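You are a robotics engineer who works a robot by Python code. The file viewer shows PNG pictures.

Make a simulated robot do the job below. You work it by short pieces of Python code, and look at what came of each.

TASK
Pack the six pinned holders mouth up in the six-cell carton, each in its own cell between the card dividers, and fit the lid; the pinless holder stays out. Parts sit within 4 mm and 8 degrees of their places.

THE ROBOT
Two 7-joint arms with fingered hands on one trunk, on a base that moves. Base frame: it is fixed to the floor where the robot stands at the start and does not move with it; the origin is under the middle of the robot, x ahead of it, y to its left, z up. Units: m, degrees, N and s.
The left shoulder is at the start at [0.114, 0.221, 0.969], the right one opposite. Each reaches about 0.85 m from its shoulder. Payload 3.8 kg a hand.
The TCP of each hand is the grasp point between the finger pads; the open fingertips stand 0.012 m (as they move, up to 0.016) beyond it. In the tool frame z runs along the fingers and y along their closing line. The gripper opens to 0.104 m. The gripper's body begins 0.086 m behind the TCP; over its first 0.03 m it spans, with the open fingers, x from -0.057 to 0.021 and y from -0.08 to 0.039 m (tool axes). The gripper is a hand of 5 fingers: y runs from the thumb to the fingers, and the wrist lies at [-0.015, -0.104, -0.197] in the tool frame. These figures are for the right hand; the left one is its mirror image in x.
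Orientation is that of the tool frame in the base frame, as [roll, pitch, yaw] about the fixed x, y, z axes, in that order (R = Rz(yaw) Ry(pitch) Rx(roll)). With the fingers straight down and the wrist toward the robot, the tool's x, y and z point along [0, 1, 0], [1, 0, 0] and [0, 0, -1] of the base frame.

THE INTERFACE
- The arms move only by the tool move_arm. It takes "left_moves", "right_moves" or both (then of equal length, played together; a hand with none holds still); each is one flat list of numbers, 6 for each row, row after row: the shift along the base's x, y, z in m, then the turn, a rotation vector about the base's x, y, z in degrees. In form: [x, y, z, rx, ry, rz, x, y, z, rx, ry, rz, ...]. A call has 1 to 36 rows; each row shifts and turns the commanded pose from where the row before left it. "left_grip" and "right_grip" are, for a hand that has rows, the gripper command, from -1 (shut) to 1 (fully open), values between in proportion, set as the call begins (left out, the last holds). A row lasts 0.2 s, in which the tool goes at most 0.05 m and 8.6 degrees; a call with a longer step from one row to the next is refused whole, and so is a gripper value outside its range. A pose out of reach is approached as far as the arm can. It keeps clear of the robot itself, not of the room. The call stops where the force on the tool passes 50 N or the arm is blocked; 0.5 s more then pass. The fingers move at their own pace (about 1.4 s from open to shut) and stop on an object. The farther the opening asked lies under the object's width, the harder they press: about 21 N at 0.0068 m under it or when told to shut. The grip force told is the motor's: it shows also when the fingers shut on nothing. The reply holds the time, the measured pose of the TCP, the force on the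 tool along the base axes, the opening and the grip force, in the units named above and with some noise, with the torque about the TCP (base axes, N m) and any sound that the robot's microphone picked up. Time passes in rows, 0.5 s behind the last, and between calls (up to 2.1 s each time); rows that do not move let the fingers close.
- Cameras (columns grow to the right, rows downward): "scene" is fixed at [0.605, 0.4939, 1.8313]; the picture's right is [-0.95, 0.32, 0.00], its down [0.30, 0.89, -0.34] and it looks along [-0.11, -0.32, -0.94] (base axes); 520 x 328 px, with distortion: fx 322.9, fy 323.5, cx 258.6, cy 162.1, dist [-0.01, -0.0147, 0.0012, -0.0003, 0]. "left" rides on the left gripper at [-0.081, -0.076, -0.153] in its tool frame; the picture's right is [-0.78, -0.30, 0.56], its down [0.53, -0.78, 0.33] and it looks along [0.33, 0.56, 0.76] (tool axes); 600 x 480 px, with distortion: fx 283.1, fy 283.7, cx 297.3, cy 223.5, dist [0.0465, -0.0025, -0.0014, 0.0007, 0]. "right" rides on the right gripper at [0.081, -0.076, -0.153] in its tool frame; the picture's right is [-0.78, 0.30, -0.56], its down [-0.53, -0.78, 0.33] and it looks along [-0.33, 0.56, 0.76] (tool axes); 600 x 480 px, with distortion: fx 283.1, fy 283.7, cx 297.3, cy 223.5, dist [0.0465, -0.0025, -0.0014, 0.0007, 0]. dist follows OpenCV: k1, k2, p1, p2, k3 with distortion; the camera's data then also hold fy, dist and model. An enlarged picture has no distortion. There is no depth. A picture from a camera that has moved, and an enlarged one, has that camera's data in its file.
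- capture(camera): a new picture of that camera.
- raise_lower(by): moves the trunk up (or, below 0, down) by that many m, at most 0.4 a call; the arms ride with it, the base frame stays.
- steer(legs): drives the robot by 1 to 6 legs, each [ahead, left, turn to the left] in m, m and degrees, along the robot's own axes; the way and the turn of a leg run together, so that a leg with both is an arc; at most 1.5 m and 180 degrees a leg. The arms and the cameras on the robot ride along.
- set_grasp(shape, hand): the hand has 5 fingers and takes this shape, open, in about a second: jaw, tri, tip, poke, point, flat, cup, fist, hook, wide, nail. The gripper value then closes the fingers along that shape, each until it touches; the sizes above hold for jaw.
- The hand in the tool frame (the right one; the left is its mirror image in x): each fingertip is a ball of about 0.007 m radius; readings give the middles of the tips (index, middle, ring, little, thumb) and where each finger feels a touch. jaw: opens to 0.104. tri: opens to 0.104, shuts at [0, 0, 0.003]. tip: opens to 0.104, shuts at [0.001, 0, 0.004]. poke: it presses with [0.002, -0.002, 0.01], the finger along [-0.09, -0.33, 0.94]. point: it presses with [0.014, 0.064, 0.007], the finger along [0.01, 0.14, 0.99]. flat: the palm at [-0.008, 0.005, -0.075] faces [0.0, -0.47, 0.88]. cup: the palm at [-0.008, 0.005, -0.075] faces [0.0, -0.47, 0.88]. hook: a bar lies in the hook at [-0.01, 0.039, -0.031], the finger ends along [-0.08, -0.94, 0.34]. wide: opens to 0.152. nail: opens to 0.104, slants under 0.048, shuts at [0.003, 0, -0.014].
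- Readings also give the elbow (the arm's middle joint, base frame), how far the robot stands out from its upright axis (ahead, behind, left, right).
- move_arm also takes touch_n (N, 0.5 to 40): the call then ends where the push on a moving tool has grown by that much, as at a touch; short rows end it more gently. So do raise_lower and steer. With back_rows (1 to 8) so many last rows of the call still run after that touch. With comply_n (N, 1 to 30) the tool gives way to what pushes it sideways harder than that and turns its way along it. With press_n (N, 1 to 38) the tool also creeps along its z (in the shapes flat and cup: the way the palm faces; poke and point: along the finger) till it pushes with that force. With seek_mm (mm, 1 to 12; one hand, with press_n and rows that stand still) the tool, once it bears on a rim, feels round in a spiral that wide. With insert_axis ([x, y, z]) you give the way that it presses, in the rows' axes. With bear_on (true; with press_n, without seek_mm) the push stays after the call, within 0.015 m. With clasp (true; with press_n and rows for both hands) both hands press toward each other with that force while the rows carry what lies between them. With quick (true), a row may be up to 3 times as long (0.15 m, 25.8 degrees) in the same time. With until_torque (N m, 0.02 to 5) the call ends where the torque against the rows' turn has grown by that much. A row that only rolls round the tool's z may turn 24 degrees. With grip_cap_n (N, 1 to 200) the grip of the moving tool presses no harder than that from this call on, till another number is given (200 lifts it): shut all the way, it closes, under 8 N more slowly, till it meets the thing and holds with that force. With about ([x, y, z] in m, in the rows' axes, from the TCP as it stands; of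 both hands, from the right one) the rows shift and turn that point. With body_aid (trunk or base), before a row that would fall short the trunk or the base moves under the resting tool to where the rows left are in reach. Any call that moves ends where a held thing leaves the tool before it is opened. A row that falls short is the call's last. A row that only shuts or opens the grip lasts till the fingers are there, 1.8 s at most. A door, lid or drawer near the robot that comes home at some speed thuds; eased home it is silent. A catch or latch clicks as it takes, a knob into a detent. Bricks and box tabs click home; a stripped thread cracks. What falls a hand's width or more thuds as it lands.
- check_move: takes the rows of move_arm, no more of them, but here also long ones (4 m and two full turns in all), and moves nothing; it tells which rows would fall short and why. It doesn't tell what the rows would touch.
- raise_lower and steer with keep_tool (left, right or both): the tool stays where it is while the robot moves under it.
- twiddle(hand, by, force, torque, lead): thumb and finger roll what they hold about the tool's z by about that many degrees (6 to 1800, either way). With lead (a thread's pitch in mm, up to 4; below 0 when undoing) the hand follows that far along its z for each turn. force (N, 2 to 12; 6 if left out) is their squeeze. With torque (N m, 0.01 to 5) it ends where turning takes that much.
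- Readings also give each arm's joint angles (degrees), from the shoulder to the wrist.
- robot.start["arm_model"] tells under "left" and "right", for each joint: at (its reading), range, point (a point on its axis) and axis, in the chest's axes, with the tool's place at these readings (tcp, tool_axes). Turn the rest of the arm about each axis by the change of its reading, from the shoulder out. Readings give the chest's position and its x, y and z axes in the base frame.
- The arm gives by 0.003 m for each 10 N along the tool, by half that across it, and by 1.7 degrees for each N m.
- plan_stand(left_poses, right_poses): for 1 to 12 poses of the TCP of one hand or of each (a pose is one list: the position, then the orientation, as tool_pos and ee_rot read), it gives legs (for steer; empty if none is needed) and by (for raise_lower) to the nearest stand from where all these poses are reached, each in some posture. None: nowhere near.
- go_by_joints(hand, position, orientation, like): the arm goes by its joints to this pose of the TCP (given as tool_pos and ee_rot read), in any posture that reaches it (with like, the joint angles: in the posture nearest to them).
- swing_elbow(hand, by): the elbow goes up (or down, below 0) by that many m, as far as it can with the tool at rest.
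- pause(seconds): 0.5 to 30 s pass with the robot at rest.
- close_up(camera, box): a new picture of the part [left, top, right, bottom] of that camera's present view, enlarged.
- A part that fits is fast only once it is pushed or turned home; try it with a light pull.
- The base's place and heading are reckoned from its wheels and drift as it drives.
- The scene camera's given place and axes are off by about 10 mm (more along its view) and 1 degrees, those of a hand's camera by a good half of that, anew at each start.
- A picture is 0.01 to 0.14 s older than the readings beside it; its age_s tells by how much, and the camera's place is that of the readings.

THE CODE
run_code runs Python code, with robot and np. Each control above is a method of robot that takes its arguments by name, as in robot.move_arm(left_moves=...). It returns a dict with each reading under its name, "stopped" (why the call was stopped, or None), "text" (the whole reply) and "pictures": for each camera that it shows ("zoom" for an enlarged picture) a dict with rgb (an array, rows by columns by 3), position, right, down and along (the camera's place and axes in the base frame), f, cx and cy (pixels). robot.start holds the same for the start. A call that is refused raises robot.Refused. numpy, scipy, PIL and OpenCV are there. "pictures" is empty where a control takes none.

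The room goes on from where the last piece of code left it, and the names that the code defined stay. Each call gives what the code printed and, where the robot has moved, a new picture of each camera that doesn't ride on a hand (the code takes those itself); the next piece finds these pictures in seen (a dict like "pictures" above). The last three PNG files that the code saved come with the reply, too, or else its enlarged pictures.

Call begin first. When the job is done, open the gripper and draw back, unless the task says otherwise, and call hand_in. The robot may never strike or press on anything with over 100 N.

Request:
begin()

```text
The code runs in /workdir/runs/start0.
clock: 0.0
left_tool_pos: [0.5055, 0.3506, 1.0565]
left_ee_rot: [-179.9, -0.1, 90.0]
left_contact_force: [-0.4, 0.5, 0.2]
left_torque: [-0.04, 0.01, -0.01]
left_grip_width: 0.1036
left_gripper_force: 0.1
left_shape: jaw
left_fingertips: [[-0.0064, 0.0583, 0.0028], [0.0115, 0.0588, 0.004], [0.0286, 0.0601, -0.0001], [0.0428, 0.0565, -0.0196], [0.0007, -0.0588, 0.0016]]
left_joint angles: [105.1, 63.8, -27.2, 104.2, 76.8, -115.2, 27.3]
left_elbow: [0.257, 0.4798, 0.9792]
right_tool_pos: [0.42, -0.1014, 1.1156]
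right_ee_rot: [180.0, 0.0, 90.0]
right_contact_force: [-0.3, 0.6, -0.5]
right_torque: [-0.02, -0.02, 0.03]
right_grip_width: 0.1035
right_gripper_force: 0.0
right_shape: jaw
right_fingertips: [[0.0065, 0.0578, 0.0029], [-0.0106, 0.0586, 0.0037], [-0.028, 0.059, -0.0004], [-0.0423, 0.0577, -0.0191], [-0.0001, -0.0593, 0.0021]]
right_joint angles: [148.0, 39.3, -63.1, 108.6, 98.5, -115.2, 71.0]
right_elbow: [0.3001, -0.3854, 1.126]
trunk travel left (down, up): [-0.075, 0.381]
robot x, y, heading: [-0.0012, -0.0016, -0.1]
stands out: [0.581, 0.316, 0.553, 0.46]
chest position: [0.0772, -0.0006, 0.9855]
chest axes: [[0.9295, 0.0, -0.3689], [0.0, 1.0, -0.0001], [0.3689, 0.0001, 0.9295]]
at 0 s; pictures: scene
```

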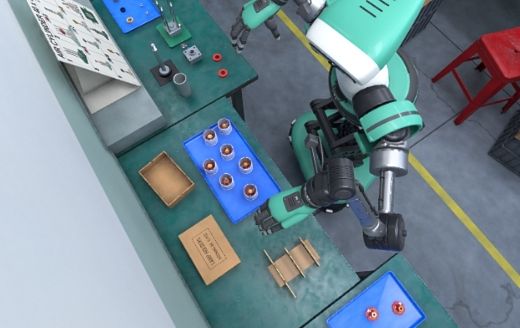

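```python
from PIL import Image
import cv2
def save(p,name,scale=1):
    im=Image.fromarray(p['rgb'])
    if scale!=1: im=im.resize((int(im.width*scale),int(im.height*scale)),Image.LANCZOS)
    im.save(name)
print(robot.start.keys())
print({k:v for k,v in robot.start['pictures']['scene'].items() if k!='rgb'})
r=robot.close_up(camera='scene',box=[120,100,340,310]); print(r['text']); z=r['pictures']['zoom']; print(z['rgb'].shape); save(z,'z1.png')
r=robot.close_up(camera='scene',box=[180,110,280,220]); z=r['pictures']['zoom']; save(z,'z2.png')
r=robot.close_up(camera='scene',box=[250,225,330,305]); z=r['pictures']['zoom']; save(z,'z3.png')
print(robot.start['arm_model'])
```

```text
dict_keys(['stopped', 'text', 'clock', 'left_tool_pos', 'left_ee_rot', 'left_contact_force', 'left_torque', 'left_grip_width', 'left_gripper_force', 'left_shape', 'left_fingertips', 'left_joint angles', 'left_elbow', 'right_tool_pos', 'right_ee_rot', 'right_contact_force', 'right_torque', 'right_grip_width', 'right_gripper_force', 'right_shape', 'right_fingertips', 'right_joint angles', 'right_elbow', 'trunk travel left (down, up)', 'robot x, y, heading', 'stands out', 'chest position', 'chest axes', 'pictures', 'arm_model'])
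{'position': array([0.605 , 0.4939, 1.8313]), 'right': array([-0.9463,  0.3232,  0.    ]), 'down': array([ 0.3042,  0.8908, -0.3375]), 'along': array([-0.1091, -0.3194, -0.9413]), 'f': 322.9, 'cx': 258.6, 'cy': 162.1, 'fy': 323.5, 'dist': array([-0.01  , -0.0147,  0.0012, -0.0003,  0.    ]), 'model': 'radial', 'age_s': 0.031}
1.56 times; it has an f, cx and cy of its own
(327, 520, 3)
{'left': {'at': [105.08, 63.83, -27.2, 104.16, 76.84, -115.17, 27.29], 'range': [[-66.0, 170.0], [-23.0, 147.0], [-147.0, 147.0], [2.0, 144.0], [-164.0, 164.0], [-115.0, 115.0], [-172.0, 172.0]], 'point': [[0.0396, 0.152, 0.0002], [0.0396, 0.221, 0.0002], [0.0769, 0.2997, 0.0102], [0.1688, 0.4772, 0.0623], [0.188, 0.4579, 0.1679], [0.2003, 0.3653, 0.3704], [0.2473, 0.3653, 0.3418]], 'axis': [[0.0, -1.0, -0.0001], [-0.2605, -0.0001, 0.9655], [-0.4257, -0.8975, -0.1149], [0.8898, -0.3922, -0.2334], [-0.0553, 0.415, -0.9081], [-0.2385, -0.8887, -0.3916], [-0.854, -0.0001, 0.5203]], 'slides': [False, False, False, False, False, False, False], 'tcp': [0.3702, 0.3504, 0.2256], 'tool_axes': [[-0.0001, 1.0, 0.0001], [0.9295, 0.0, 0.3689], [0.3689, 0.0001, -0.9295]]}, 'right': {'at': [147.97, 39.32, -63.12, 108.56, 98.47, -115.17, 71.01], 'range': [[-66.0, 170.0], [-23.0, 147.0], [-147.0, 147.0], [2.0, 144.0], [-164.0, 164.0], [-115.0, 115.0], [-172.0, 172.0]], 'point': [[0.0396, -0.1521, 0.0001], [0.0396, -0.2212, 0.0001], [0.0755, -0.2767, 0.0576], [0.1569, -0.3858, 0.2129], [0.1455, -0.3073, 0.2877], [0.0987, -0.1164, 0.3932], [0.1457, -0.1164, 0.3645]], 'axis': [[0.0, -1.0, -0.0001], [0.8479, 0.0001, -0.5301], [0.4101, -0.6337, 0.6559], [-0.9082, -0.3498, 0.2299], [-0.21, 0.8558, 0.4727], [0.492, -0.3254, 0.8075], [0.854, 0.0001, -0.5203]], 'slides': [False, False, False, False, False, False, False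], 'tcp': [0.2686, -0.1014, 0.2484], 'tool_axes': [[0.0, 1.0, 0.0001], [0.9295, 0.0, 0.3689], [0.3689, 0.0001, -0.9295]]}}
at 0 s; pictures: z1.png, z2.png, z3.png
```

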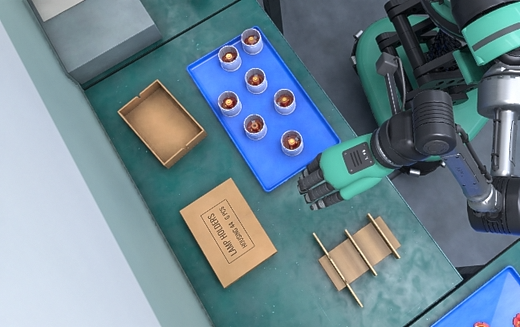

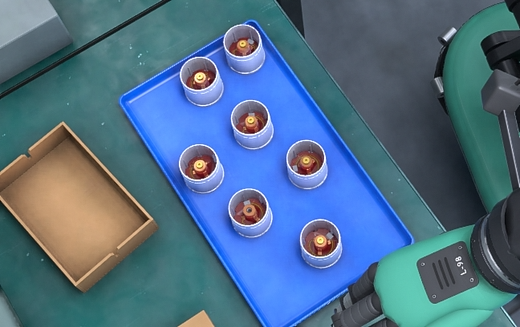

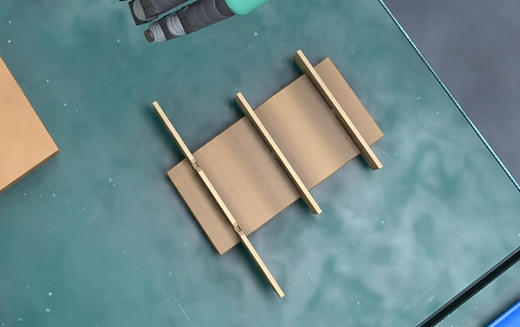

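```python
r=robot.close_up(camera='scene',box=[125,140,215,215]); z=r['pictures']['zoom']; save(z,'z1.png',2)
r=robot.capture(camera='left'); print(r['text']); save(r['pictures']['left'],'l.png',1.5)
r=robot.capture(camera='right'); save(r['pictures']['right'],'r.png',1.5)
```

```text
taken
at 0 s; pictures: z1.png, l.png, r.png
```

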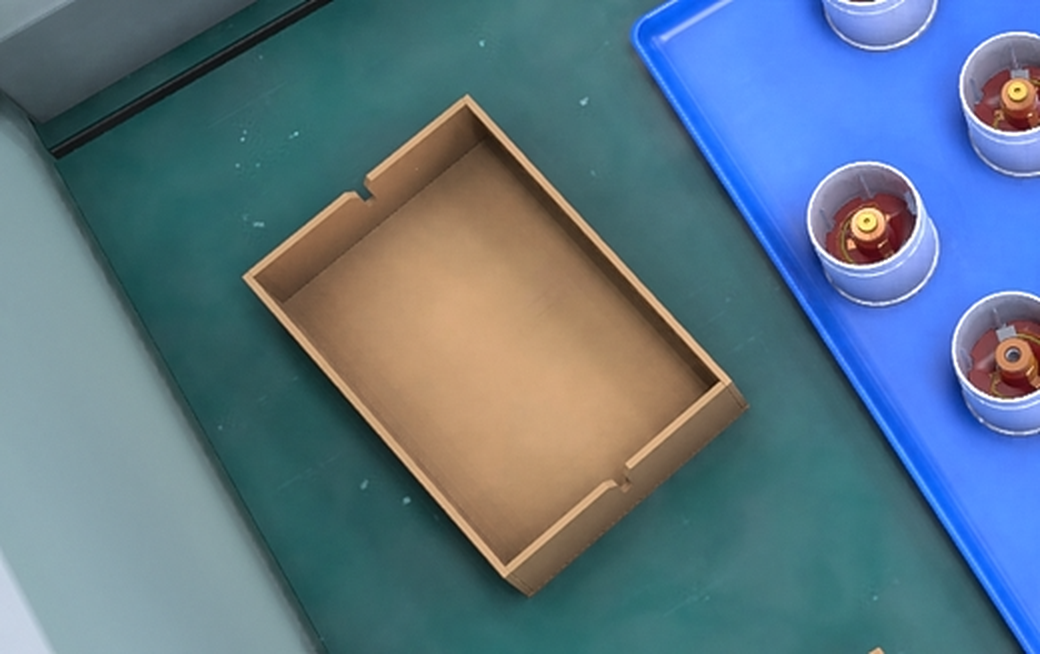

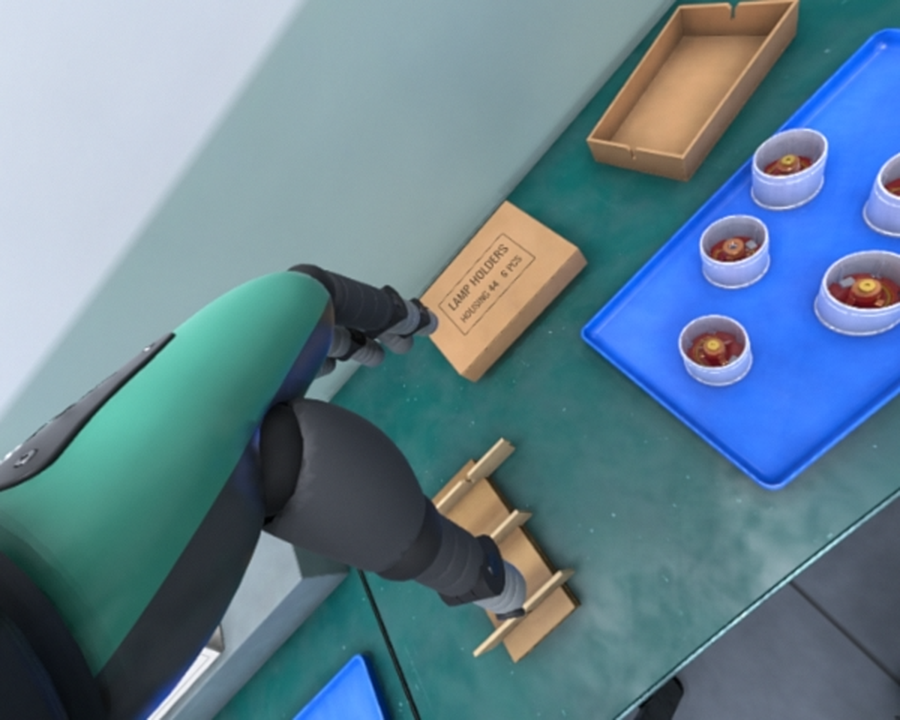

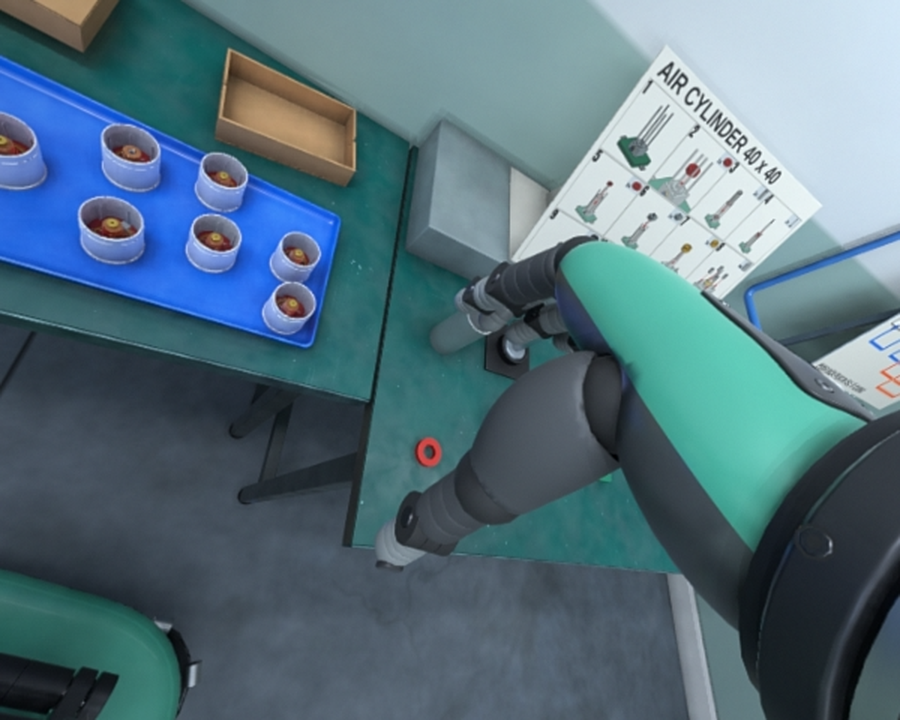

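```python
from scipy.spatial.transform import Rotation as Rot
np.set_printoptions(precision=4,suppress=True,linewidth=160)
def KD(p):
    K=np.array([[p['f'],0,p['cx']],[0,p.get('fy',p['f']),p['cy']],[0,0,1.]])
    d=np.array(p.get('dist',np.zeros(5)),float) if p.get('dist',None) is not None else np.zeros(5)
    return K,d
def camR(p): return np.array([p['right'],p['down'],p['along']],float).T
def ray(p,u,v):
    K,d=KD(p)
    n=cv2.undistortPoints(np.array([[[u,v]]],float),K,d)[0,0]
    w=camR(p)@np.array([n[0],n[1],1.]); return np.array(p['position'],float),w/np.linalg.norm(w)
def onz(p,u,v,z):
    o,w=ray(p,u,v); return o+w*(z-o[2])/w[2]
def proj(p,X):
    X=np.atleast_2d(np.array(X,float)); K,d=KD(p)
    c=(X-np.array(p['position']))@camR(p)
    return cv2.projectPoints(c,np.zeros(3),np.zeros(3),K,d)[0][:,0]
def tri(obs):
    A=np.zeros((3,3));b=np.zeros(3);rs=[]
    for p,u,v in obs:
        o,w=ray(p,u,v);M=np.eye(3)-np.outer(w,w);A+=M;b+=M@o;rs.append((o,M))
    X=np.linalg.solve(A,b); return X,np.array([np.linalg.norm(M@(X-o)) for o,M in rs])
def cap(c): return robot.capture(camera=c)['pictures'][c]
def zoom(c,box): return robot.close_up(camera=c,box=[int(b) for b in box])['pictures']['zoom']
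L0=cap('left');R0=cap('right');S0=cap('scene')
zc=z
print({k:v for k,v in zc.items() if k!='rgb'})
# carton top corners
sc=[(468,96),(244,277),(505,576),(728,382)]
lf=[(None),(680,3),(587,140),(685,157)]
rt=[(355,153),(356,110),(229,48),(216,117)]
for i in range(4):
    obs=[(zc,sc[i][0]/2,sc[i][1]/2),(R0,rt[i][0]/1.5,rt[i][1]/1.5)]
    if lf[i]: obs.append((L0,lf[i][0]/1.5,lf[i][1]/1.5))
    print(tri(obs))
```

```text
{'position': array([0.605 , 0.4939, 1.8313]), 'right': array([-0.9463,  0.3232,  0.    ]), 'down': array([ 0.3042,  0.8908, -0.3375]), 'along': array([-0.1091, -0.3194, -0.9413]), 'f': 1409.4, 'cx': 647.2, 'cy': 96.6, 'age_s': 0.031}
(array([0.7757, 0.0195, 0.8667]), array([0.013, 0.013]))
(array([0.875 , 0.0525, 0.8413]), array([0.0119, 0.0116, 0.0015]))
(array([0.8106, 0.1946, 0.8375]), array([0.0103, 0.0113, 0.0012]))
(array([0.7145, 0.1494, 0.837 ]), array([0.0102, 0.0083, 0.0036]))
at 0 s; pictures: none, as the robot has not moved
```

```python
def ortho(p,z,x0,x1,y0,y1,res=0.001,grid=0.05,name=None):
    xs=np.arange(x1,x0,-res); ys=np.arange(y1,y0,-res)
    X,Y=np.meshgrid(xs,ys,indexing='ij')
    P=np.stack([X,Y,np.full_like(X,z)],-1).reshape(-1,3)
    K,d=KD(p); c=(P-np.array(p['position']))@camR(p)
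    zc_=np.maximum(c[:,2],1e-3); a=c[:,0]/zc_; b=c[:,1]/zc_; r2=a*a+b*b
    rad=1+d[0]*r2+d[1]*r2**2+d[4]*r2**3
    u=K[0,0]*(a*rad+2*d[2]*a*b+d[3]*(r2+2*a*a))+K[0,2]; v=K[1,1]*(b*rad+d[2]*(r2+2*b*b)+2*d[3]*a*b)+K[1,2]
    u[r2>3]=-9
    im=cv2.remap(p['rgb'],u.reshape(X.shape).astype('f4'),v.reshape(X.shape).astype('f4'),cv2.INTER_CUBIC)
    if grid:
        for gx in np.arange(np.ceil(x0/grid)*grid,x1,grid):
            r=int(round((x1-gx)/res)); cv2.line(im,(0,r),(12,r),(255,255,0),1); cv2.putText(im,'%.3f'%gx,(14,r+4),0,0.4,(255,255,0),1)
            for gy in np.arange(np.ceil(y0/grid)*grid,y1,grid):
                cc=int(round((y1-gy)/res)); cv2.circle(im,(cc,r),1,(255,255,0),-1)
        for gy in np.arange(np.ceil(y0/grid)*grid,y1,grid):
            cc=int(round((y1-gy)/res)); cv2.line(im,(cc,0),(cc,12),(255,255,0),1); cv2.putText(im,'%.3f'%gy,(cc-18,24),0,0.4,(255,255,0),1)
    if name: Image.fromarray(im).save(name)
    return im
ortho(S0,0.80,0.0,1.0,-0.3,0.9,0.001,0.1,'o.png');
# tray corners
print(tri([(S0,184,143),(L0,885/1.5,30/1.5),(R0,338/1.5,215/1.5)]))
print(tri([(S0,235,223),(L0,582/1.5,332/1.5)]))
print(tri([(S0,281,191),(L0,773/1.5,488/1.5)]))
print(robot.start['text'])
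```

```text
(array([ 0.711 , -0.0054,  0.8272]), array([0.0124, 0.0013, 0.0126]))
(array([0.6253, 0.3105, 0.8102]), array([0.0058, 0.0058]))
(array([0.4476, 0.2539, 0.775 ]), array([0.0047, 0.0047]))
clock: 0.0
left_tool_pos: [0.5055, 0.3506, 1.0565]
left_ee_rot: [-179.9, -0.1, 90.0]
left_contact_force: [-0.4, 0.5, 0.2]
left_torque: [-0.04, 0.01, -0.01]
left_grip_width: 0.1036
left_gripper_force: 0.1
left_shape: jaw
left_fingertips: [[-0.0064, 0.0583, 0.0028], [0.0115, 0.0588, 0.004], [0.0286, 0.0601, -0.0001], [0.0428, 0.0565, -0.0196], [0.0007, -0.0588, 0.0016]]
left_joint angles: [105.1, 63.8, -27.2, 104.2, 76.8, -115.2, 27.3]
left_elbow: [0.257, 0.4798, 0.9792]
right_tool_pos: [0.42, -0.1014, 1.1156]
right_ee_rot: [180.0, 0.0, 90.0]
right_contact_force: [-0.3, 0.6, -0.5]
right_torque: [-0.02, -0.02, 0.03]
right_grip_width: 0.1035
right_gripper_force: 0.0
right_shape: jaw
right_fingertips: [[0.0065, 0.0578, 0.0029], [-0.0106, 0.0586, 0.0037], [-0.028, 0.059, -0.0004], [-0.0423, 0.0577, -0.0191], [-0.0001, -0.0593, 0.0021]]
right_joint angles: [148.0, 39.3, -63.1, 108.6, 98.5, -115.2, 71.0]
right_elbow: [0.3001, -0.3854, 1.126]
trunk travel left (down, up): [-0.075, 0.381]
robot x, y, heading: [-0.0012, -0.0016, -0.1]
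stands out: [0.581, 0.316, 0.553, 0.46]
chest position: [0.0772, -0.0006, 0.9855]
chest axes: [[0.9295, 0.0, -0.3689], [0.0, 1.0, -0.0001], [0.3689, 0.0001, 0.9295]]
at 0 s; pictures: o.png
```

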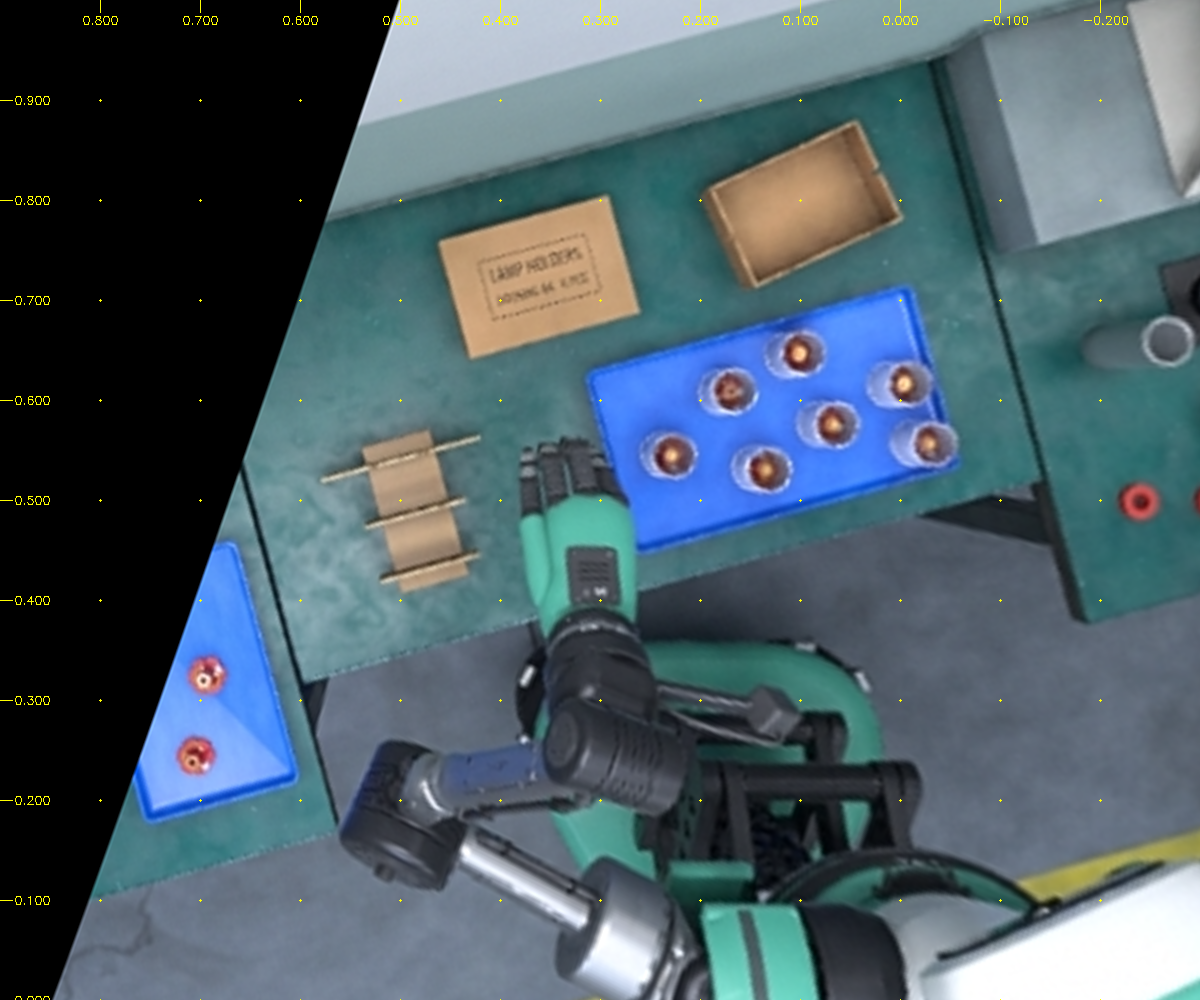

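```python
ST={'r':robot.start}
def upd(r): ST['r']=r; return r
def pose(h,r=None):
    r=r or ST['r']; return np.array(r[h+'_tool_pos'],float),Rot.from_euler('xyz',r[h+'_ee_rot'],degrees=True)
def down(head,tilt=0,roll=0):
    # tool y heading 'head' deg; tilt>0 leans fingers forward (along heading); roll about tool y
    return Rot.from_euler('z',head,degrees=True)*Rot.from_euler('y',-tilt,degrees=True)*Rot.from_euler('x',roll,degrees=True)*Rot.from_euler('xyz',[180,0,90],degrees=True)
def eul(R): return list(R.as_euler('xyz',degrees=True))
def P6(p,R): return [float(a) for a in list(p)+eul(R)]
poses=[P6([0.55,0.5,0.82],down(15)),P6([0.43,0.47,0.82],down(15)),P6([0.79,0.1,0.83],down(25)),P6([0.79,0.1,0.83],down(-65)),P6([0.72,0.36,0.82],down(15)),P6([0.55,0.0,0.83],down(-20)),P6([0.79,0.1,0.93],down(25)),P6([0.79,0.1,0.93],down(-65))]
print(robot.plan_stand(left_poses=poses)['text'])
p0,R0_=pose('left')
for q in poses:
    R=Rot.from_euler('xyz',q[3:],degrees=True)
    row=list(np.array(q[:3])-p0)+list((R*R0_.inv()).as_rotvec(degrees=True))
    print(np.round(q,2), robot.check_move(left_moves=[float(a) for a in row])['text'])
```

```text
legs: [[0.075, 0.0, 0.0], [0.0, 0.0, -15.0]]
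by: 0.0
[  0.55   0.5    0.82 180.     0.   105.  ] every row is in reach
left fingertips at the last pose, as now bent (base frame): [[0.607, 0.509, 0.818], [0.603, 0.526, 0.816], [0.6, 0.542, 0.82], [0.593, 0.556, 0.839], [0.492, 0.485, 0.818]]
[  0.43   0.47   0.82 180.     0.   105.  ] every row is in reach
left fingertips at the last pose, as now bent (base frame): [[0.487, 0.479, 0.818], [0.483, 0.496, 0.816], [0.48, 0.512, 0.82], [0.473, 0.526, 0.839], [0.372, 0.455, 0.818]]
[  0.79   0.1    0.83 180.     0.   115.  ] every row is in reach
left fingertips at the last pose, as now bent (base frame): [[0.844, 0.119, 0.828], [0.838, 0.135, 0.826], [0.832, 0.151, 0.83], [0.822, 0.163, 0.849], [0.736, 0.075, 0.828]]
[  0.79   0.1    0.83 180.     0.    25.  ] left hand would fall short: row 1 (row 1: the arm is stretched; short by 0.028 m and 4.0 degrees; no clear posture reaches the last pose from here; it does with the base 0.1 m ahead and 0.0 to the left; it does with the tool turned by [13.0, -27.0, 0.0] degrees about the base axes; with body_aid the robot looks for a place from which the rows are in reach)
left fingertips at the last pose, as now bent (base frame): [[0.808, 0.045, 0.828], [0.824, 0.051, 0.826], [0.84, 0.057, 0.83], [0.852, 0.066, 0.849], [0.764, 0.153, 0.828]]
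[  0.72   0.36   0.82 180.     0.   105.  ] every row is in reach
left fingertips at the last pose, as now bent (base frame): [[0.777, 0.369, 0.818], [0.773, 0.386, 0.816], [0.77, 0.402, 0.82], [0.763, 0.416, 0.839], [0.662, 0.345, 0.818]]
[  0.55   0.     0.83 180.     0.    70.  ] every row is in reach
left fingertips at the last pose, as now bent (base frame): [[0.601, -0.026, 0.828], [0.608, -0.01, 0.826], [0.615, 0.006, 0.83], [0.617, 0.021, 0.849], [0.494, 0.02, 0.828]]
[  0.79   0.1    0.93 180.     0.   115.  ] every row is in reach
left fingertips at the last pose, as now bent (base frame): [[0.844, 0.119, 0.928], [0.838, 0.135, 0.926], [0.832, 0.151, 0.93], [0.822, 0.163, 0.949], [0.736, 0.075, 0.928]]
[  0.79   0.1    0.93 180.     0.    25.  ] left hand would fall short: row 1 (row 1: the arm is stretched; short by 0.045 m and 7.0 degrees; no clear posture reaches the last pose from here; it does with the base 0.1 m ahead and 0.0 to the left; it does with the tool turned by [13.0, -27.0, 0.0] degrees about the base axes; with body_aid the robot looks for a place from which the rows are in reach)
left fingertips at the last pose, as now bent (base frame): [[0.808, 0.045, 0.928], [0.824, 0.051, 0.926], [0.84, 0.057, 0.93], [0.852, 0.066, 0.949], [0.764, 0.153, 0.928]]
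at 0 s; pictures: scene
```

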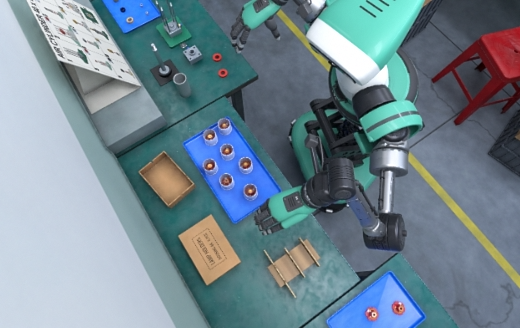

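```python
r=upd(robot.raise_lower(by=0.12)); print(r['text'])
r=upd(robot.steer(legs=[[0.11,0,0]],touch_n=10)); print(r['text'])
def chk(h,p,R):
    p0,R0_=pose(h)
    row=list(np.array(p)-p0)+list((R*R0_.inv()).as_rotvec(degrees=True))
    return robot.check_move(**{h+'_moves':[float(a) for a in row]})['text'].split('\n')[0]
for q in poses:
    print(np.round(q,2),chk('left',q[:3],Rot.from_euler('xyz',q[3:],degrees=True)))
```

```text
clock: 2.0
left_tool_pos: [0.5074, 0.3501, 1.1754]
left_ee_rot: [-179.9, -0.2, 89.9]
left_contact_force: [-0.6, -0.3, -0.6]
left_torque: [0.02, 0.0, 0.05]
left_grip_width: 0.1036
left_gripper_force: 0.1
left_shape: jaw
left_fingertips: [[-0.0064, 0.0583, 0.0028], [0.0115, 0.0588, 0.004], [0.0286, 0.0601, -0.0001], [0.0428, 0.0565, -0.0196], [0.0007, -0.0588, 0.0016]]
left_joint angles: [87.3, 54.7, -22.6, 98.2, 64.8, -114.2, 21.5]
left_elbow: [0.2416, 0.4515, 1.0957]
right_tool_pos: [0.4205, -0.102, 1.2332]
right_ee_rot: [180.0, 0.0, 90.1]
right_contact_force: [-0.7, -0.4, -0.3]
right_torque: [-0.01, 0.06, -0.05]
right_grip_width: 0.1035
right_gripper_force: 0.1
right_shape: jaw
right_fingertips: [[0.0065, 0.0578, 0.0029], [-0.0106, 0.0586, 0.0037], [-0.028, 0.059, -0.0004], [-0.0423, 0.0577, -0.0191], [-0.0001, -0.0593, 0.0021]]
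right_joint angles: [126.1, 37.2, -59.6, 106.3, 87.5, -114.8, 66.0]
right_elbow: [0.2748, -0.377, 1.2344]
trunk travel left (down, up): [-0.195, 0.261]
robot x, y, heading: [-0.0012, -0.0016, -0.1]
stands out: [0.582, 0.316, 0.529, 0.453]
chest position: [0.0234, 0.0001, 1.1199]
chest axes: [[0.9833, 0.0, -0.1817], [0.0, 1.0, -0.0001], [0.1817, 0.0001, 0.9833]]
clock: 4.7
left_tool_pos: [0.6104, 0.349, 1.1765]
left_ee_rot: [179.9, -0.1, 89.8]
left_contact_force: [-0.6, -0.2, 0.9]
left_torque: [0.0, 0.0, -0.02]
left_grip_width: 0.1036
left_gripper_force: 0.0
left_shape: jaw
left_fingertips: [[-0.0064, 0.0583, 0.0028], [0.0115, 0.0588, 0.004], [0.0286, 0.0601, -0.0001], [0.0428, 0.0565, -0.0196], [0.0007, -0.0588, 0.0016]]
left_joint angles: [87.4, 54.8, -22.6, 98.3, 64.8, -114.3, 21.6]
left_elbow: [0.3473, 0.4543, 1.0982]
right_tool_pos: [0.5242, -0.1008, 1.2355]
right_ee_rot: [179.9, 0.0, 90.0]
right_contact_force: [0.9, 0.1, 0.1]
right_torque: [0.0, 0.02, 0.02]
right_grip_width: 0.1035
right_gripper_force: 0.0
right_shape: jaw
right_fingertips: [[0.0065, 0.0578, 0.0029], [-0.0106, 0.0586, 0.0037], [-0.028, 0.059, -0.0004], [-0.0423, 0.0577, -0.0191], [-0.0001, -0.0593, 0.0021]]
right_joint angles: [126.3, 37.1, -59.6, 106.1, 87.5, -114.9, 66.0]
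right_elbow: [0.3841, -0.3777, 1.2314]
trunk travel left (down, up): [-0.193, 0.263]
robot x, y, heading: [0.1061, 0.0011, -0.2]
stands out: [0.581, 0.356, 0.529, 0.452]
chest position: [0.1272, -0.0004, 1.1187]
chest axes: [[0.9834, -0.0019, -0.1812], [0.002, 1.0, -0.0001], [0.1812, -0.0003, 0.9834]]
[  0.55   0.5    0.82 180.     0.   105.  ] every row is in reach
[  0.43   0.47   0.82 180.     0.   105.  ] every row is in reach
[  0.79   0.1    0.83 180.     0.   115.  ] every row is in reach
[  0.79   0.1    0.83 180.     0.    25.  ] every row is in reach
[  0.72   0.36   0.82 180.     0.   105.  ] every row is in reach
[  0.55   0.     0.83 180.     0.    70.  ] every row is in reach
[  0.79   0.1    0.93 180.     0.   115.  ] every row is in reach
[  0.79   0.1    0.93 180.     0.    25.  ] every row is in reach
at 5 s; pictures: scene
```

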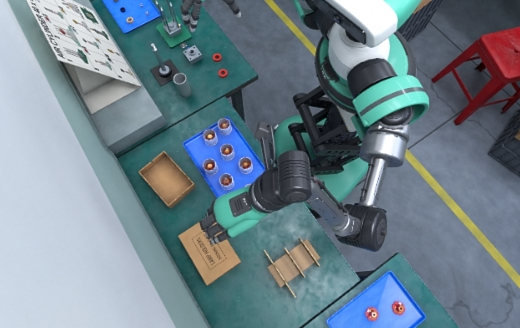

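```python
def brief(r,h):
    print(h,'t=%.1f'%r['clock'],'pos',r[h+'_tool_pos'],'rot',r[h+'_ee_rot'],'F',r[h+'_contact_force'],'T',r[h+'_torque'],'w',r[h+'_grip_width'],'gf',r[h+'_gripper_force'],'elb',r[h+'_elbow'],'STOP:' ,r['stopped'])
def rows_to(h,p,R,step=0.035,astep=6.5,p0=None,R0=None):
    if p0 is None: p0,R0=pose(h)
    d=np.array(p,float)-p0; rv=(R*R0.inv()).as_rotvec(degrees=True) if R is not None else np.zeros(3)
    n=max(1,int(np.ceil(max(np.linalg.norm(d)/step,np.linalg.norm(rv)/astep))))
    if n>=3:
        w=np.array([0.5]+[1]*(n-1)+[0.5]); 
    else: w=np.ones(n)
    w=w/w.sum()
    return [list(d*a)+list(rv*a) for a in w]
def mv(h,rows,quiet=False,grip=None,**kw):
    r=None
    for i in range(0,len(rows),36):
        a={h+'_moves':[float(x) for row in rows[i:i+36] for x in row]}
        if grip is not None: a[h+'_grip']=float(grip)
        r=upd(robot.move_arm(**a,**kw))
        if r['stopped']: break
    if not quiet or r['stopped']: brief(r,h)
    for l in r['text'].split('\n'):
        if any(k in l.lower() for k in ['sound','short','heard','thud','click']): print('  !!',l)
    return r
def go(h,p,R=None,step=0.035,astep=6.5,quiet=False,**kw):
    return mv(h,rows_to(h,p,R,step,astep),quiet=quiet,**kw)
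def still(h,n=2,**kw): return mv(h,[[0]*6]*n,**kw)
VIEWS=[]
def view(h,name=None,scale=1.5):
    r=robot.capture(camera=h); p=r['pictures'][h]
    p['tcp']=pose(h); p['hand']=h; VIEWS.append(p)
    if name: save(p,name,scale)
    return p
view('left','a.png')
go('left',[0.50,0.52,1.0],down(15)); still('left'); print(ST['r']['left_joint angles'])
v=view('left','b.png'); print(v['position'],v['right'],v['down'],v['along'])
```

```text
left t=7.0 pos [0.4998, 0.522, 0.9998] rot [180.0, 0.0, 104.9] F [0.2, -0.1, -0.1] T [0.0, 0.03, 0.01] w 0.1036 gf 0.0 elb [0.0645, 0.4811, 1.1983] STOP: None
left t=7.4 pos [0.5, 0.5219, 0.9999] rot [180.0, 0.0, 104.9] F [0.1, -0.4, -0.6] T [-0.03, -0.03, -0.01] w 0.1036 gf 0.0 elb [0.0663, 0.4756, 1.1996] STOP: None
[66.7, 122.1, -53.6, 116.8, 96.9, -52.5, 19.1]
[0.447  0.423  1.1537] [-0.0848 -0.8249 -0.5589] [-0.8884  0.3166 -0.3324] [ 0.4511  0.4684 -0.7597]
at 7 s; pictures: scene, a.png, b.png
```

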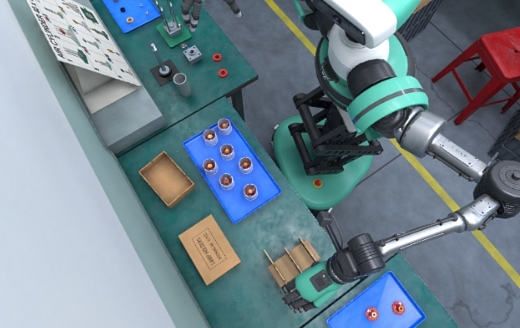

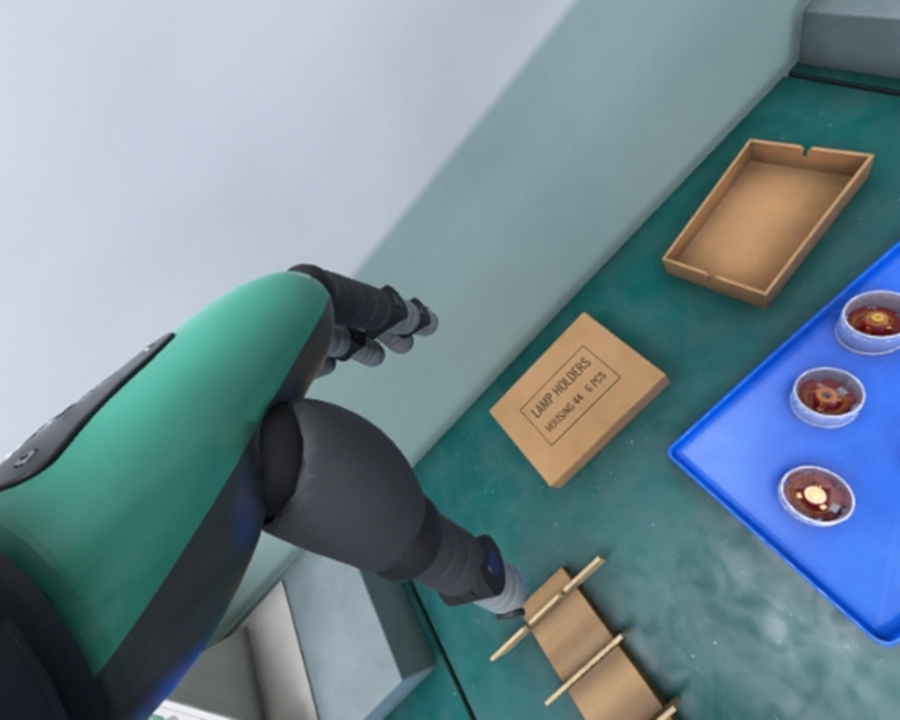

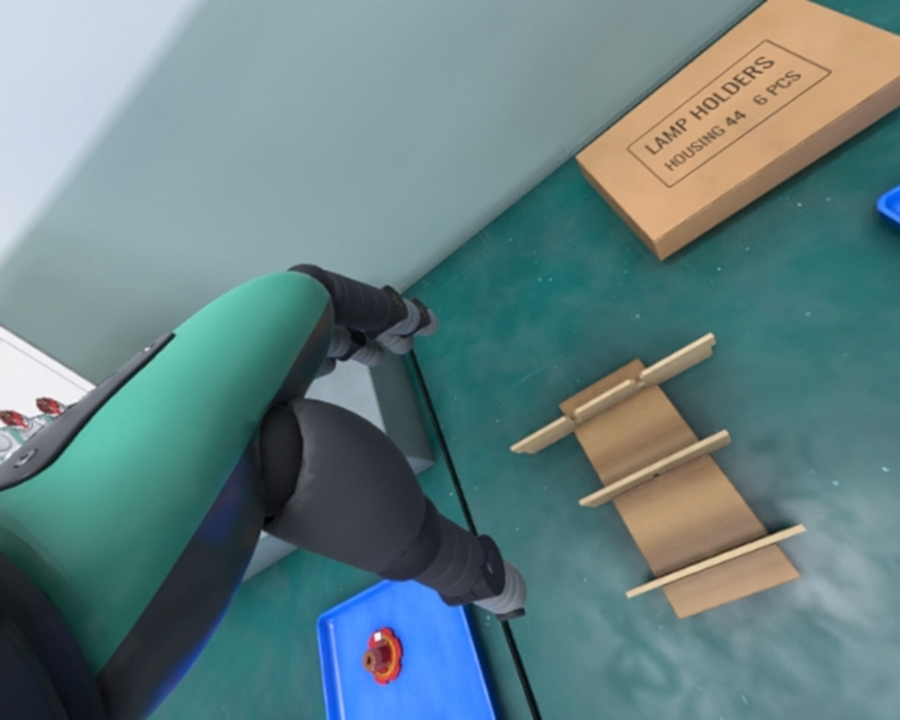

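```python
go('left',[0.42,0.50,0.95],down(10,10)); still('left',quiet=True); v=view('left','a.png')
zz=zoom('left',[300,130,560,380]); save(zz,'b.png',1.5); ZA=zz
go('left',[0.48,0.50,0.95],down(-25,0)); still('left',quiet=True); v=view('left','c.png')
print(ST['r']['left_joint angles'])
```

```text
left t=8.7 pos [0.4218, 0.4997, 0.9501] rot [169.8, -0.2, 100.2] F [0.9, -0.5, -0.4] T [0.01, 0.01, 0.0] w 0.1036 gf 0.0 elb [-0.0348, 0.4201, 1.1978] STOP: None
left t=11.0 pos [0.4784, 0.4999, 0.9508] rot [179.9, 0.1, 65.0] F [0.4, 0.0, 0.2] T [-0.02, 0.01, 0.0] w 0.1036 gf 0.1 elb [0.0657, 0.4953, 1.1491] STOP: None
[84.9, 117.2, -73.9, 110.2, 118.7, -58.4, -37.0]
at 12 s; pictures: scene, a.png, b.png, c.png
```

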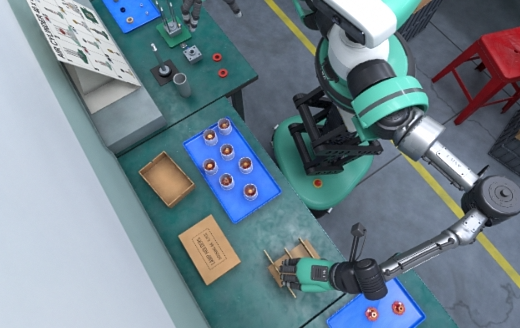

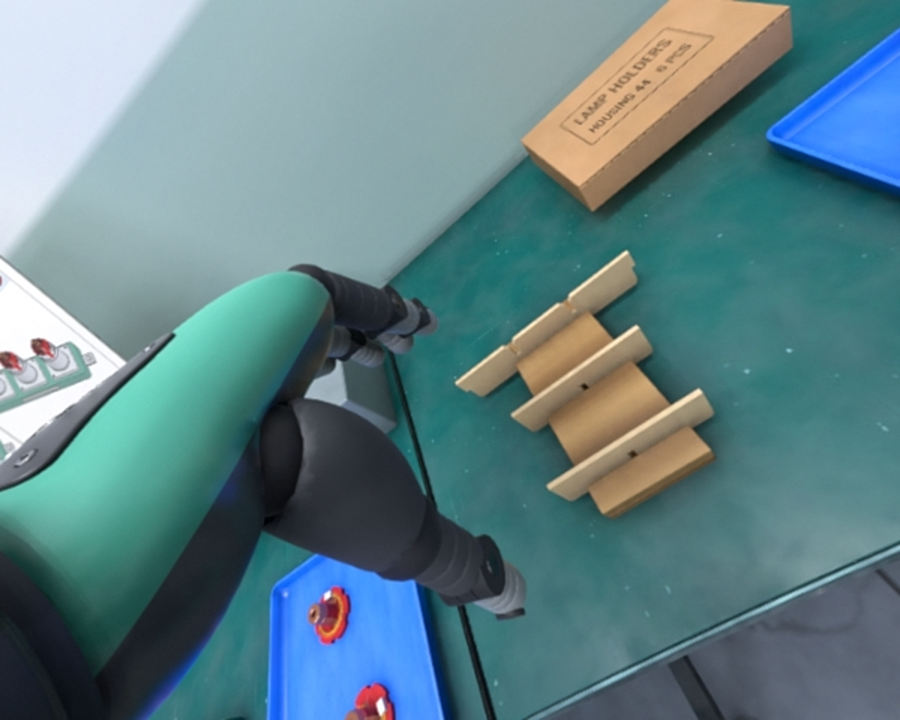

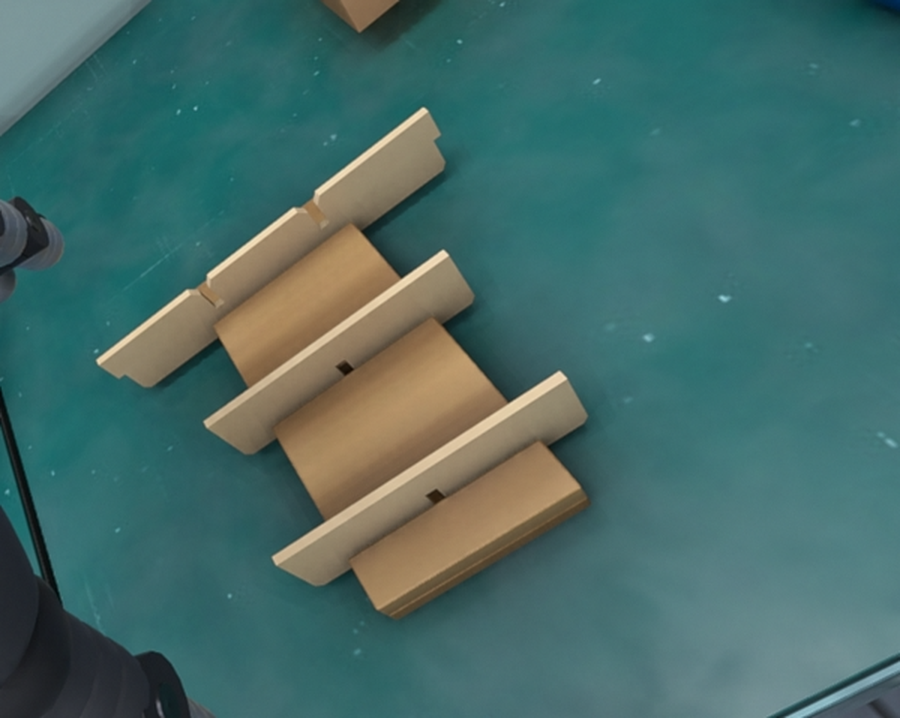

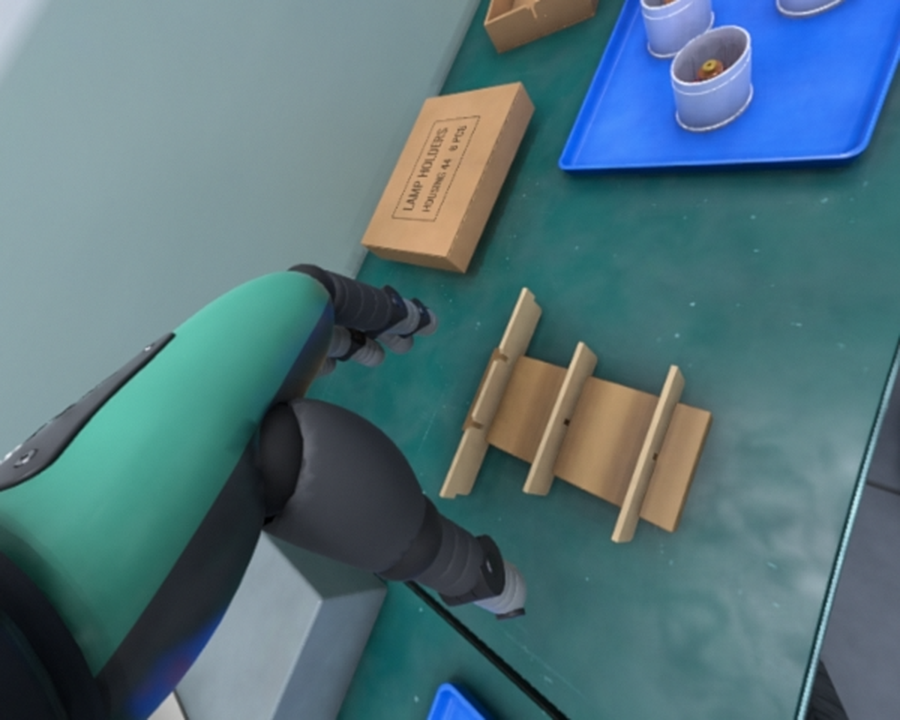

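```python
import time
def zview(h,X,half=110,name=None,scale=1.5,base=None):
    # zoom about 3D point X
    b=base if base is not None else cap(h)
    u,v=proj(b,X)[0]; H,W=b['rgb'].shape[:2]
    hw=half; hh=half*H/W
    u=np.clip(u,hw,W-hw); v=np.clip(v,hh,H-hh)
    p=zoom(h,[round(u-hw),round(v-hh),round(u+hw),round(v+hh)])
    p['hand']=h
    if h!='scene': p['tcp']=pose(h)
    if name: save(p,name,scale)
    return p
CAL=[]
C0=np.array([0.55,0.42,0.79])
t=time.time()
CAL.append(zview('left',C0,170))
for p,R in [([0.50,0.44,0.93],down(-55,0)),([0.55,0.47,1.02],down(-30,-10)),([0.50,0.42,0.95],down(15,0)),([0.48,0.36,0.98],down(45,0)),([0.55,0.40,0.92],down(20,0,-15)),([0.45,0.45,0.92],down(0,15,10))]:
    print(chk('left',p,R))
    r=go('left',p,R); still('left',3,quiet=True)
    CAL.append(zview('left',C0,170))
print(time.time()-t)
print({k:v for k,v in CAL[-1].items() if k!='rgb'})
Image.fromarray(np.vstack([np.hstack([c['rgb'][:470,:600] for c in CAL[:3]]),np.hstack([c['rgb'][:470,:600] for c in CAL[3:6]])])).save('a.png')
```

```text
every row is in reach
left t=13.2 pos [0.499, 0.4388, 0.9278] rot [-179.9, -0.1, 35.0] F [0.0, 0.4, 0.7] T [0.0, -0.01, 0.04] w 0.1036 gf 0.1 elb [0.1212, 0.511, 1.1304] STOP: None
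every row is in reach
left t=15.5 pos [0.5503, 0.4703, 1.0221] rot [-170.4, 0.2, 60.0] F [0.1, 0.1, -0.8] T [0.0, 0.01, 0.02] w 0.1036 gf 0.1 elb [0.1891, 0.5126, 1.1232] STOP: None
every row is in reach
left t=18.5 pos [0.5, 0.4197, 0.9484] rot [179.9, -0.3, 105.0] F [-0.1, -0.3, -0.5] T [0.01, 0.01, -0.01] w 0.1036 gf 0.0 elb [0.0826, 0.4992, 1.1493] STOP: None
every row is in reach
left t=20.7 pos [0.4807, 0.359, 0.9814] rot [179.9, -0.3, 135.4] F [0.6, 0.3, 0.0] T [0.03, 0.0, 0.02] w 0.1036 gf 0.1 elb [0.1533, 0.5116, 1.1342] STOP: None
every row is in reach
left t=23.1 pos [0.5499, 0.4014, 0.9185] rot [-179.8, 15.2, 109.8] F [-0.5, 0.1, 0.0] T [-0.03, -0.01, 0.0] w 0.1036 gf 0.1 elb [0.1091, 0.5073, 1.1383] STOP: None
every row is in reach
left t=25.7 pos [0.4502, 0.4517, 0.9206] rot [164.7, -9.4, 92.2] F [0.6, 0.2, 0.2] T [0.01, 0.03, -0.01] w 0.1036 gf 0.1 elb [-0.015, 0.4362, 1.1852] STOP: None
22.59070897102356
{'position': array([0.3429, 0.3464, 1.0345]), 'right': array([-0.1111, -0.6712, -0.7329]), 'down': array([-0.6859,  0.5854, -0.4322]), 'along': array([ 0.7191,  0.4547, -0.5254]), 'f': 505.6, 'cx': 134.1, 'cy': 227.5, 'age_s': 0.05, 'hand': 'left', 'tcp': (array([0.4503, 0.4514, 0.9206]), Rotation.from_matrix(array([[-0.0379,  0.9655,  0.2576],
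                            [ 0.9858, -0.006 ,  0.1676],
                            [ 0.1633,  0.2603, -0.9516]])))}
at 27 s; pictures: scene, a.png
```

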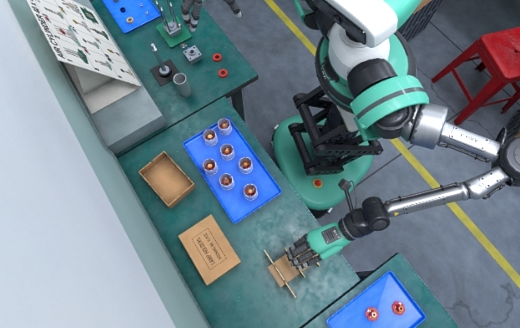

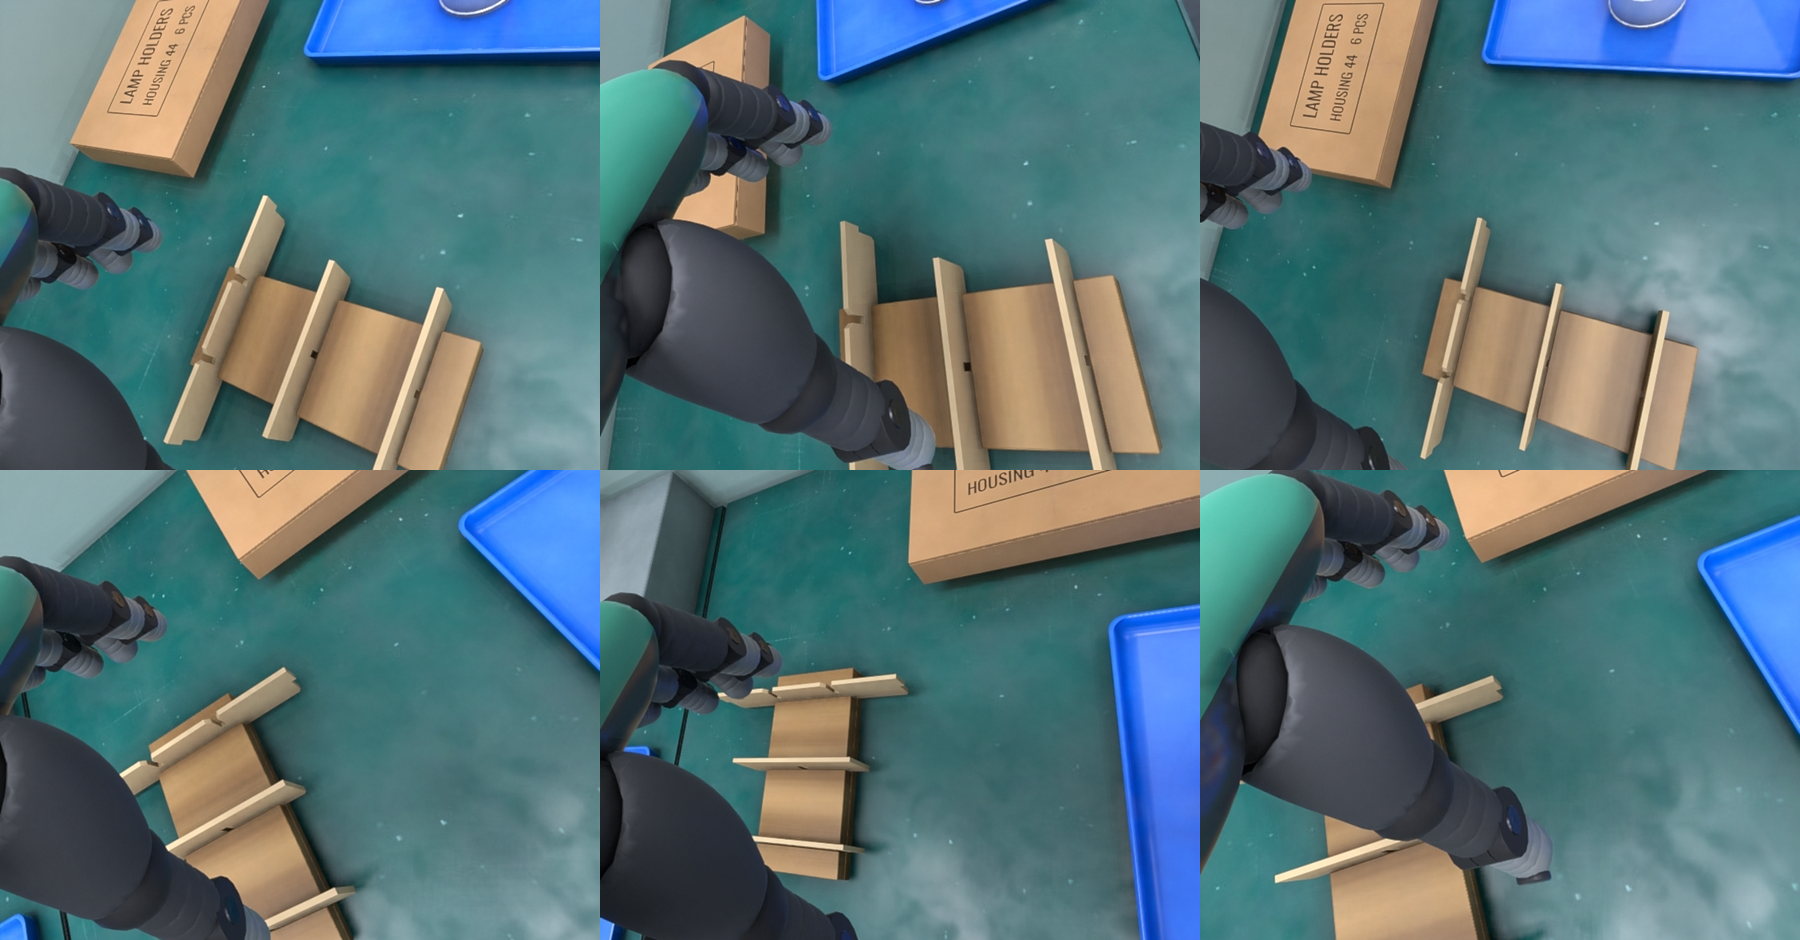

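```python
from scipy.optimize import least_squares
from scipy import ndimage as ndi
print(tri([(CAL[0],460,215),(CAL[1],426,163),(CAL[2],437,166),(CAL[3],443,352),(CAL[4],315,364),(CAL[5],483,409)]))
def specks(p,thr=14):
    g=p['rgb'].astype('f4'); gr=g.mean(2)
    d=cv2.GaussianBlur(gr,(0,0),1.0)-cv2.medianBlur(gr.astype('u1'),11)
    bg=cv2.medianBlur(p['rgb'],11).astype(int)
    table=(bg[...,1]>bg[...,0]+12)&(abs(bg[...,1]-bg[...,2])<22)&(bg[...,1]<170)
    table=cv2.erode(table.astype('u1'),np.ones((13,13)))>0
    mx=(d==ndi.maximum_filter(d,9))&(d>thr)&table
    out=[]
    for v,u in zip(*np.nonzero(mx)):
        if 5<u<gr.shape[1]-6 and 5<v<gr.shape[0]-6:
            w=np.clip(d[v-4:v+5,u-4:u+5]-0.4*d[v,u],0,None); yy,xx=np.mgrid[-4:5,-4:5]
            out.append((u+(w*xx).sum()/w.sum(),v+(w*yy).sum()/w.sum(),d[v,u]))
    return np.array(out)
SP=[specks(c) for c in CAL]; print([len(s) for s in SP])
import matplotlib; matplotlib.use('Agg'); import matplotlib.pyplot as plt
plt.figure(figsize=(12,12))
for c,s in zip(CAL,SP):
    X=np.array([onz(c,u,v,0.78) for u,v,_ in s]); plt.scatter(-X[:,1],X[:,0],s=s[:,2])
plt.axis([-0.65,-0.2,0.35,0.8]); plt.grid(); plt.savefig('a.png',dpi=80,bbox_inches='tight'); plt.close()
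```

```text
(array([0.476 , 0.3578, 0.8188]), array([0.0142, 0.0152, 0.0286, 0.0053, 0.0157, 0.0221]))
[18, 16, 19, 22, 21, 16, 21]
Traceback (most recent call last):
  File "code10", line 19, in <module>
    import matplotlib; matplotlib.use('Agg'); import matplotlib.pyplot as plt
    ^^^^^^^^^^^^^^^^^
ModuleNotFoundError: No module named 'matplotlib'
at 27 s; pictures: none, as the robot has not moved
```

```python
print(tri([(CAL[0],193,177),(CAL[1],165,234),(CAL[2],191,187),(CAL[3],259,108),(CAL[4],325,113),(CAL[5],285,91)]))
ims=[ortho(c,0.78,0.38,0.74,0.24,0.6,0.0006,0.05) for c in CAL[:6]]
Image.fromarray(np.vstack([np.hstack(ims[:3]),np.hstack(ims[3:6])])).save('a.png')
```

```text
(array([0.6449, 0.4271, 0.8128]), array([0.0026, 0.0051, 0.001 , 0.0008, 0.0019, 0.0055]))
at 27 s; pictures: a.png
```

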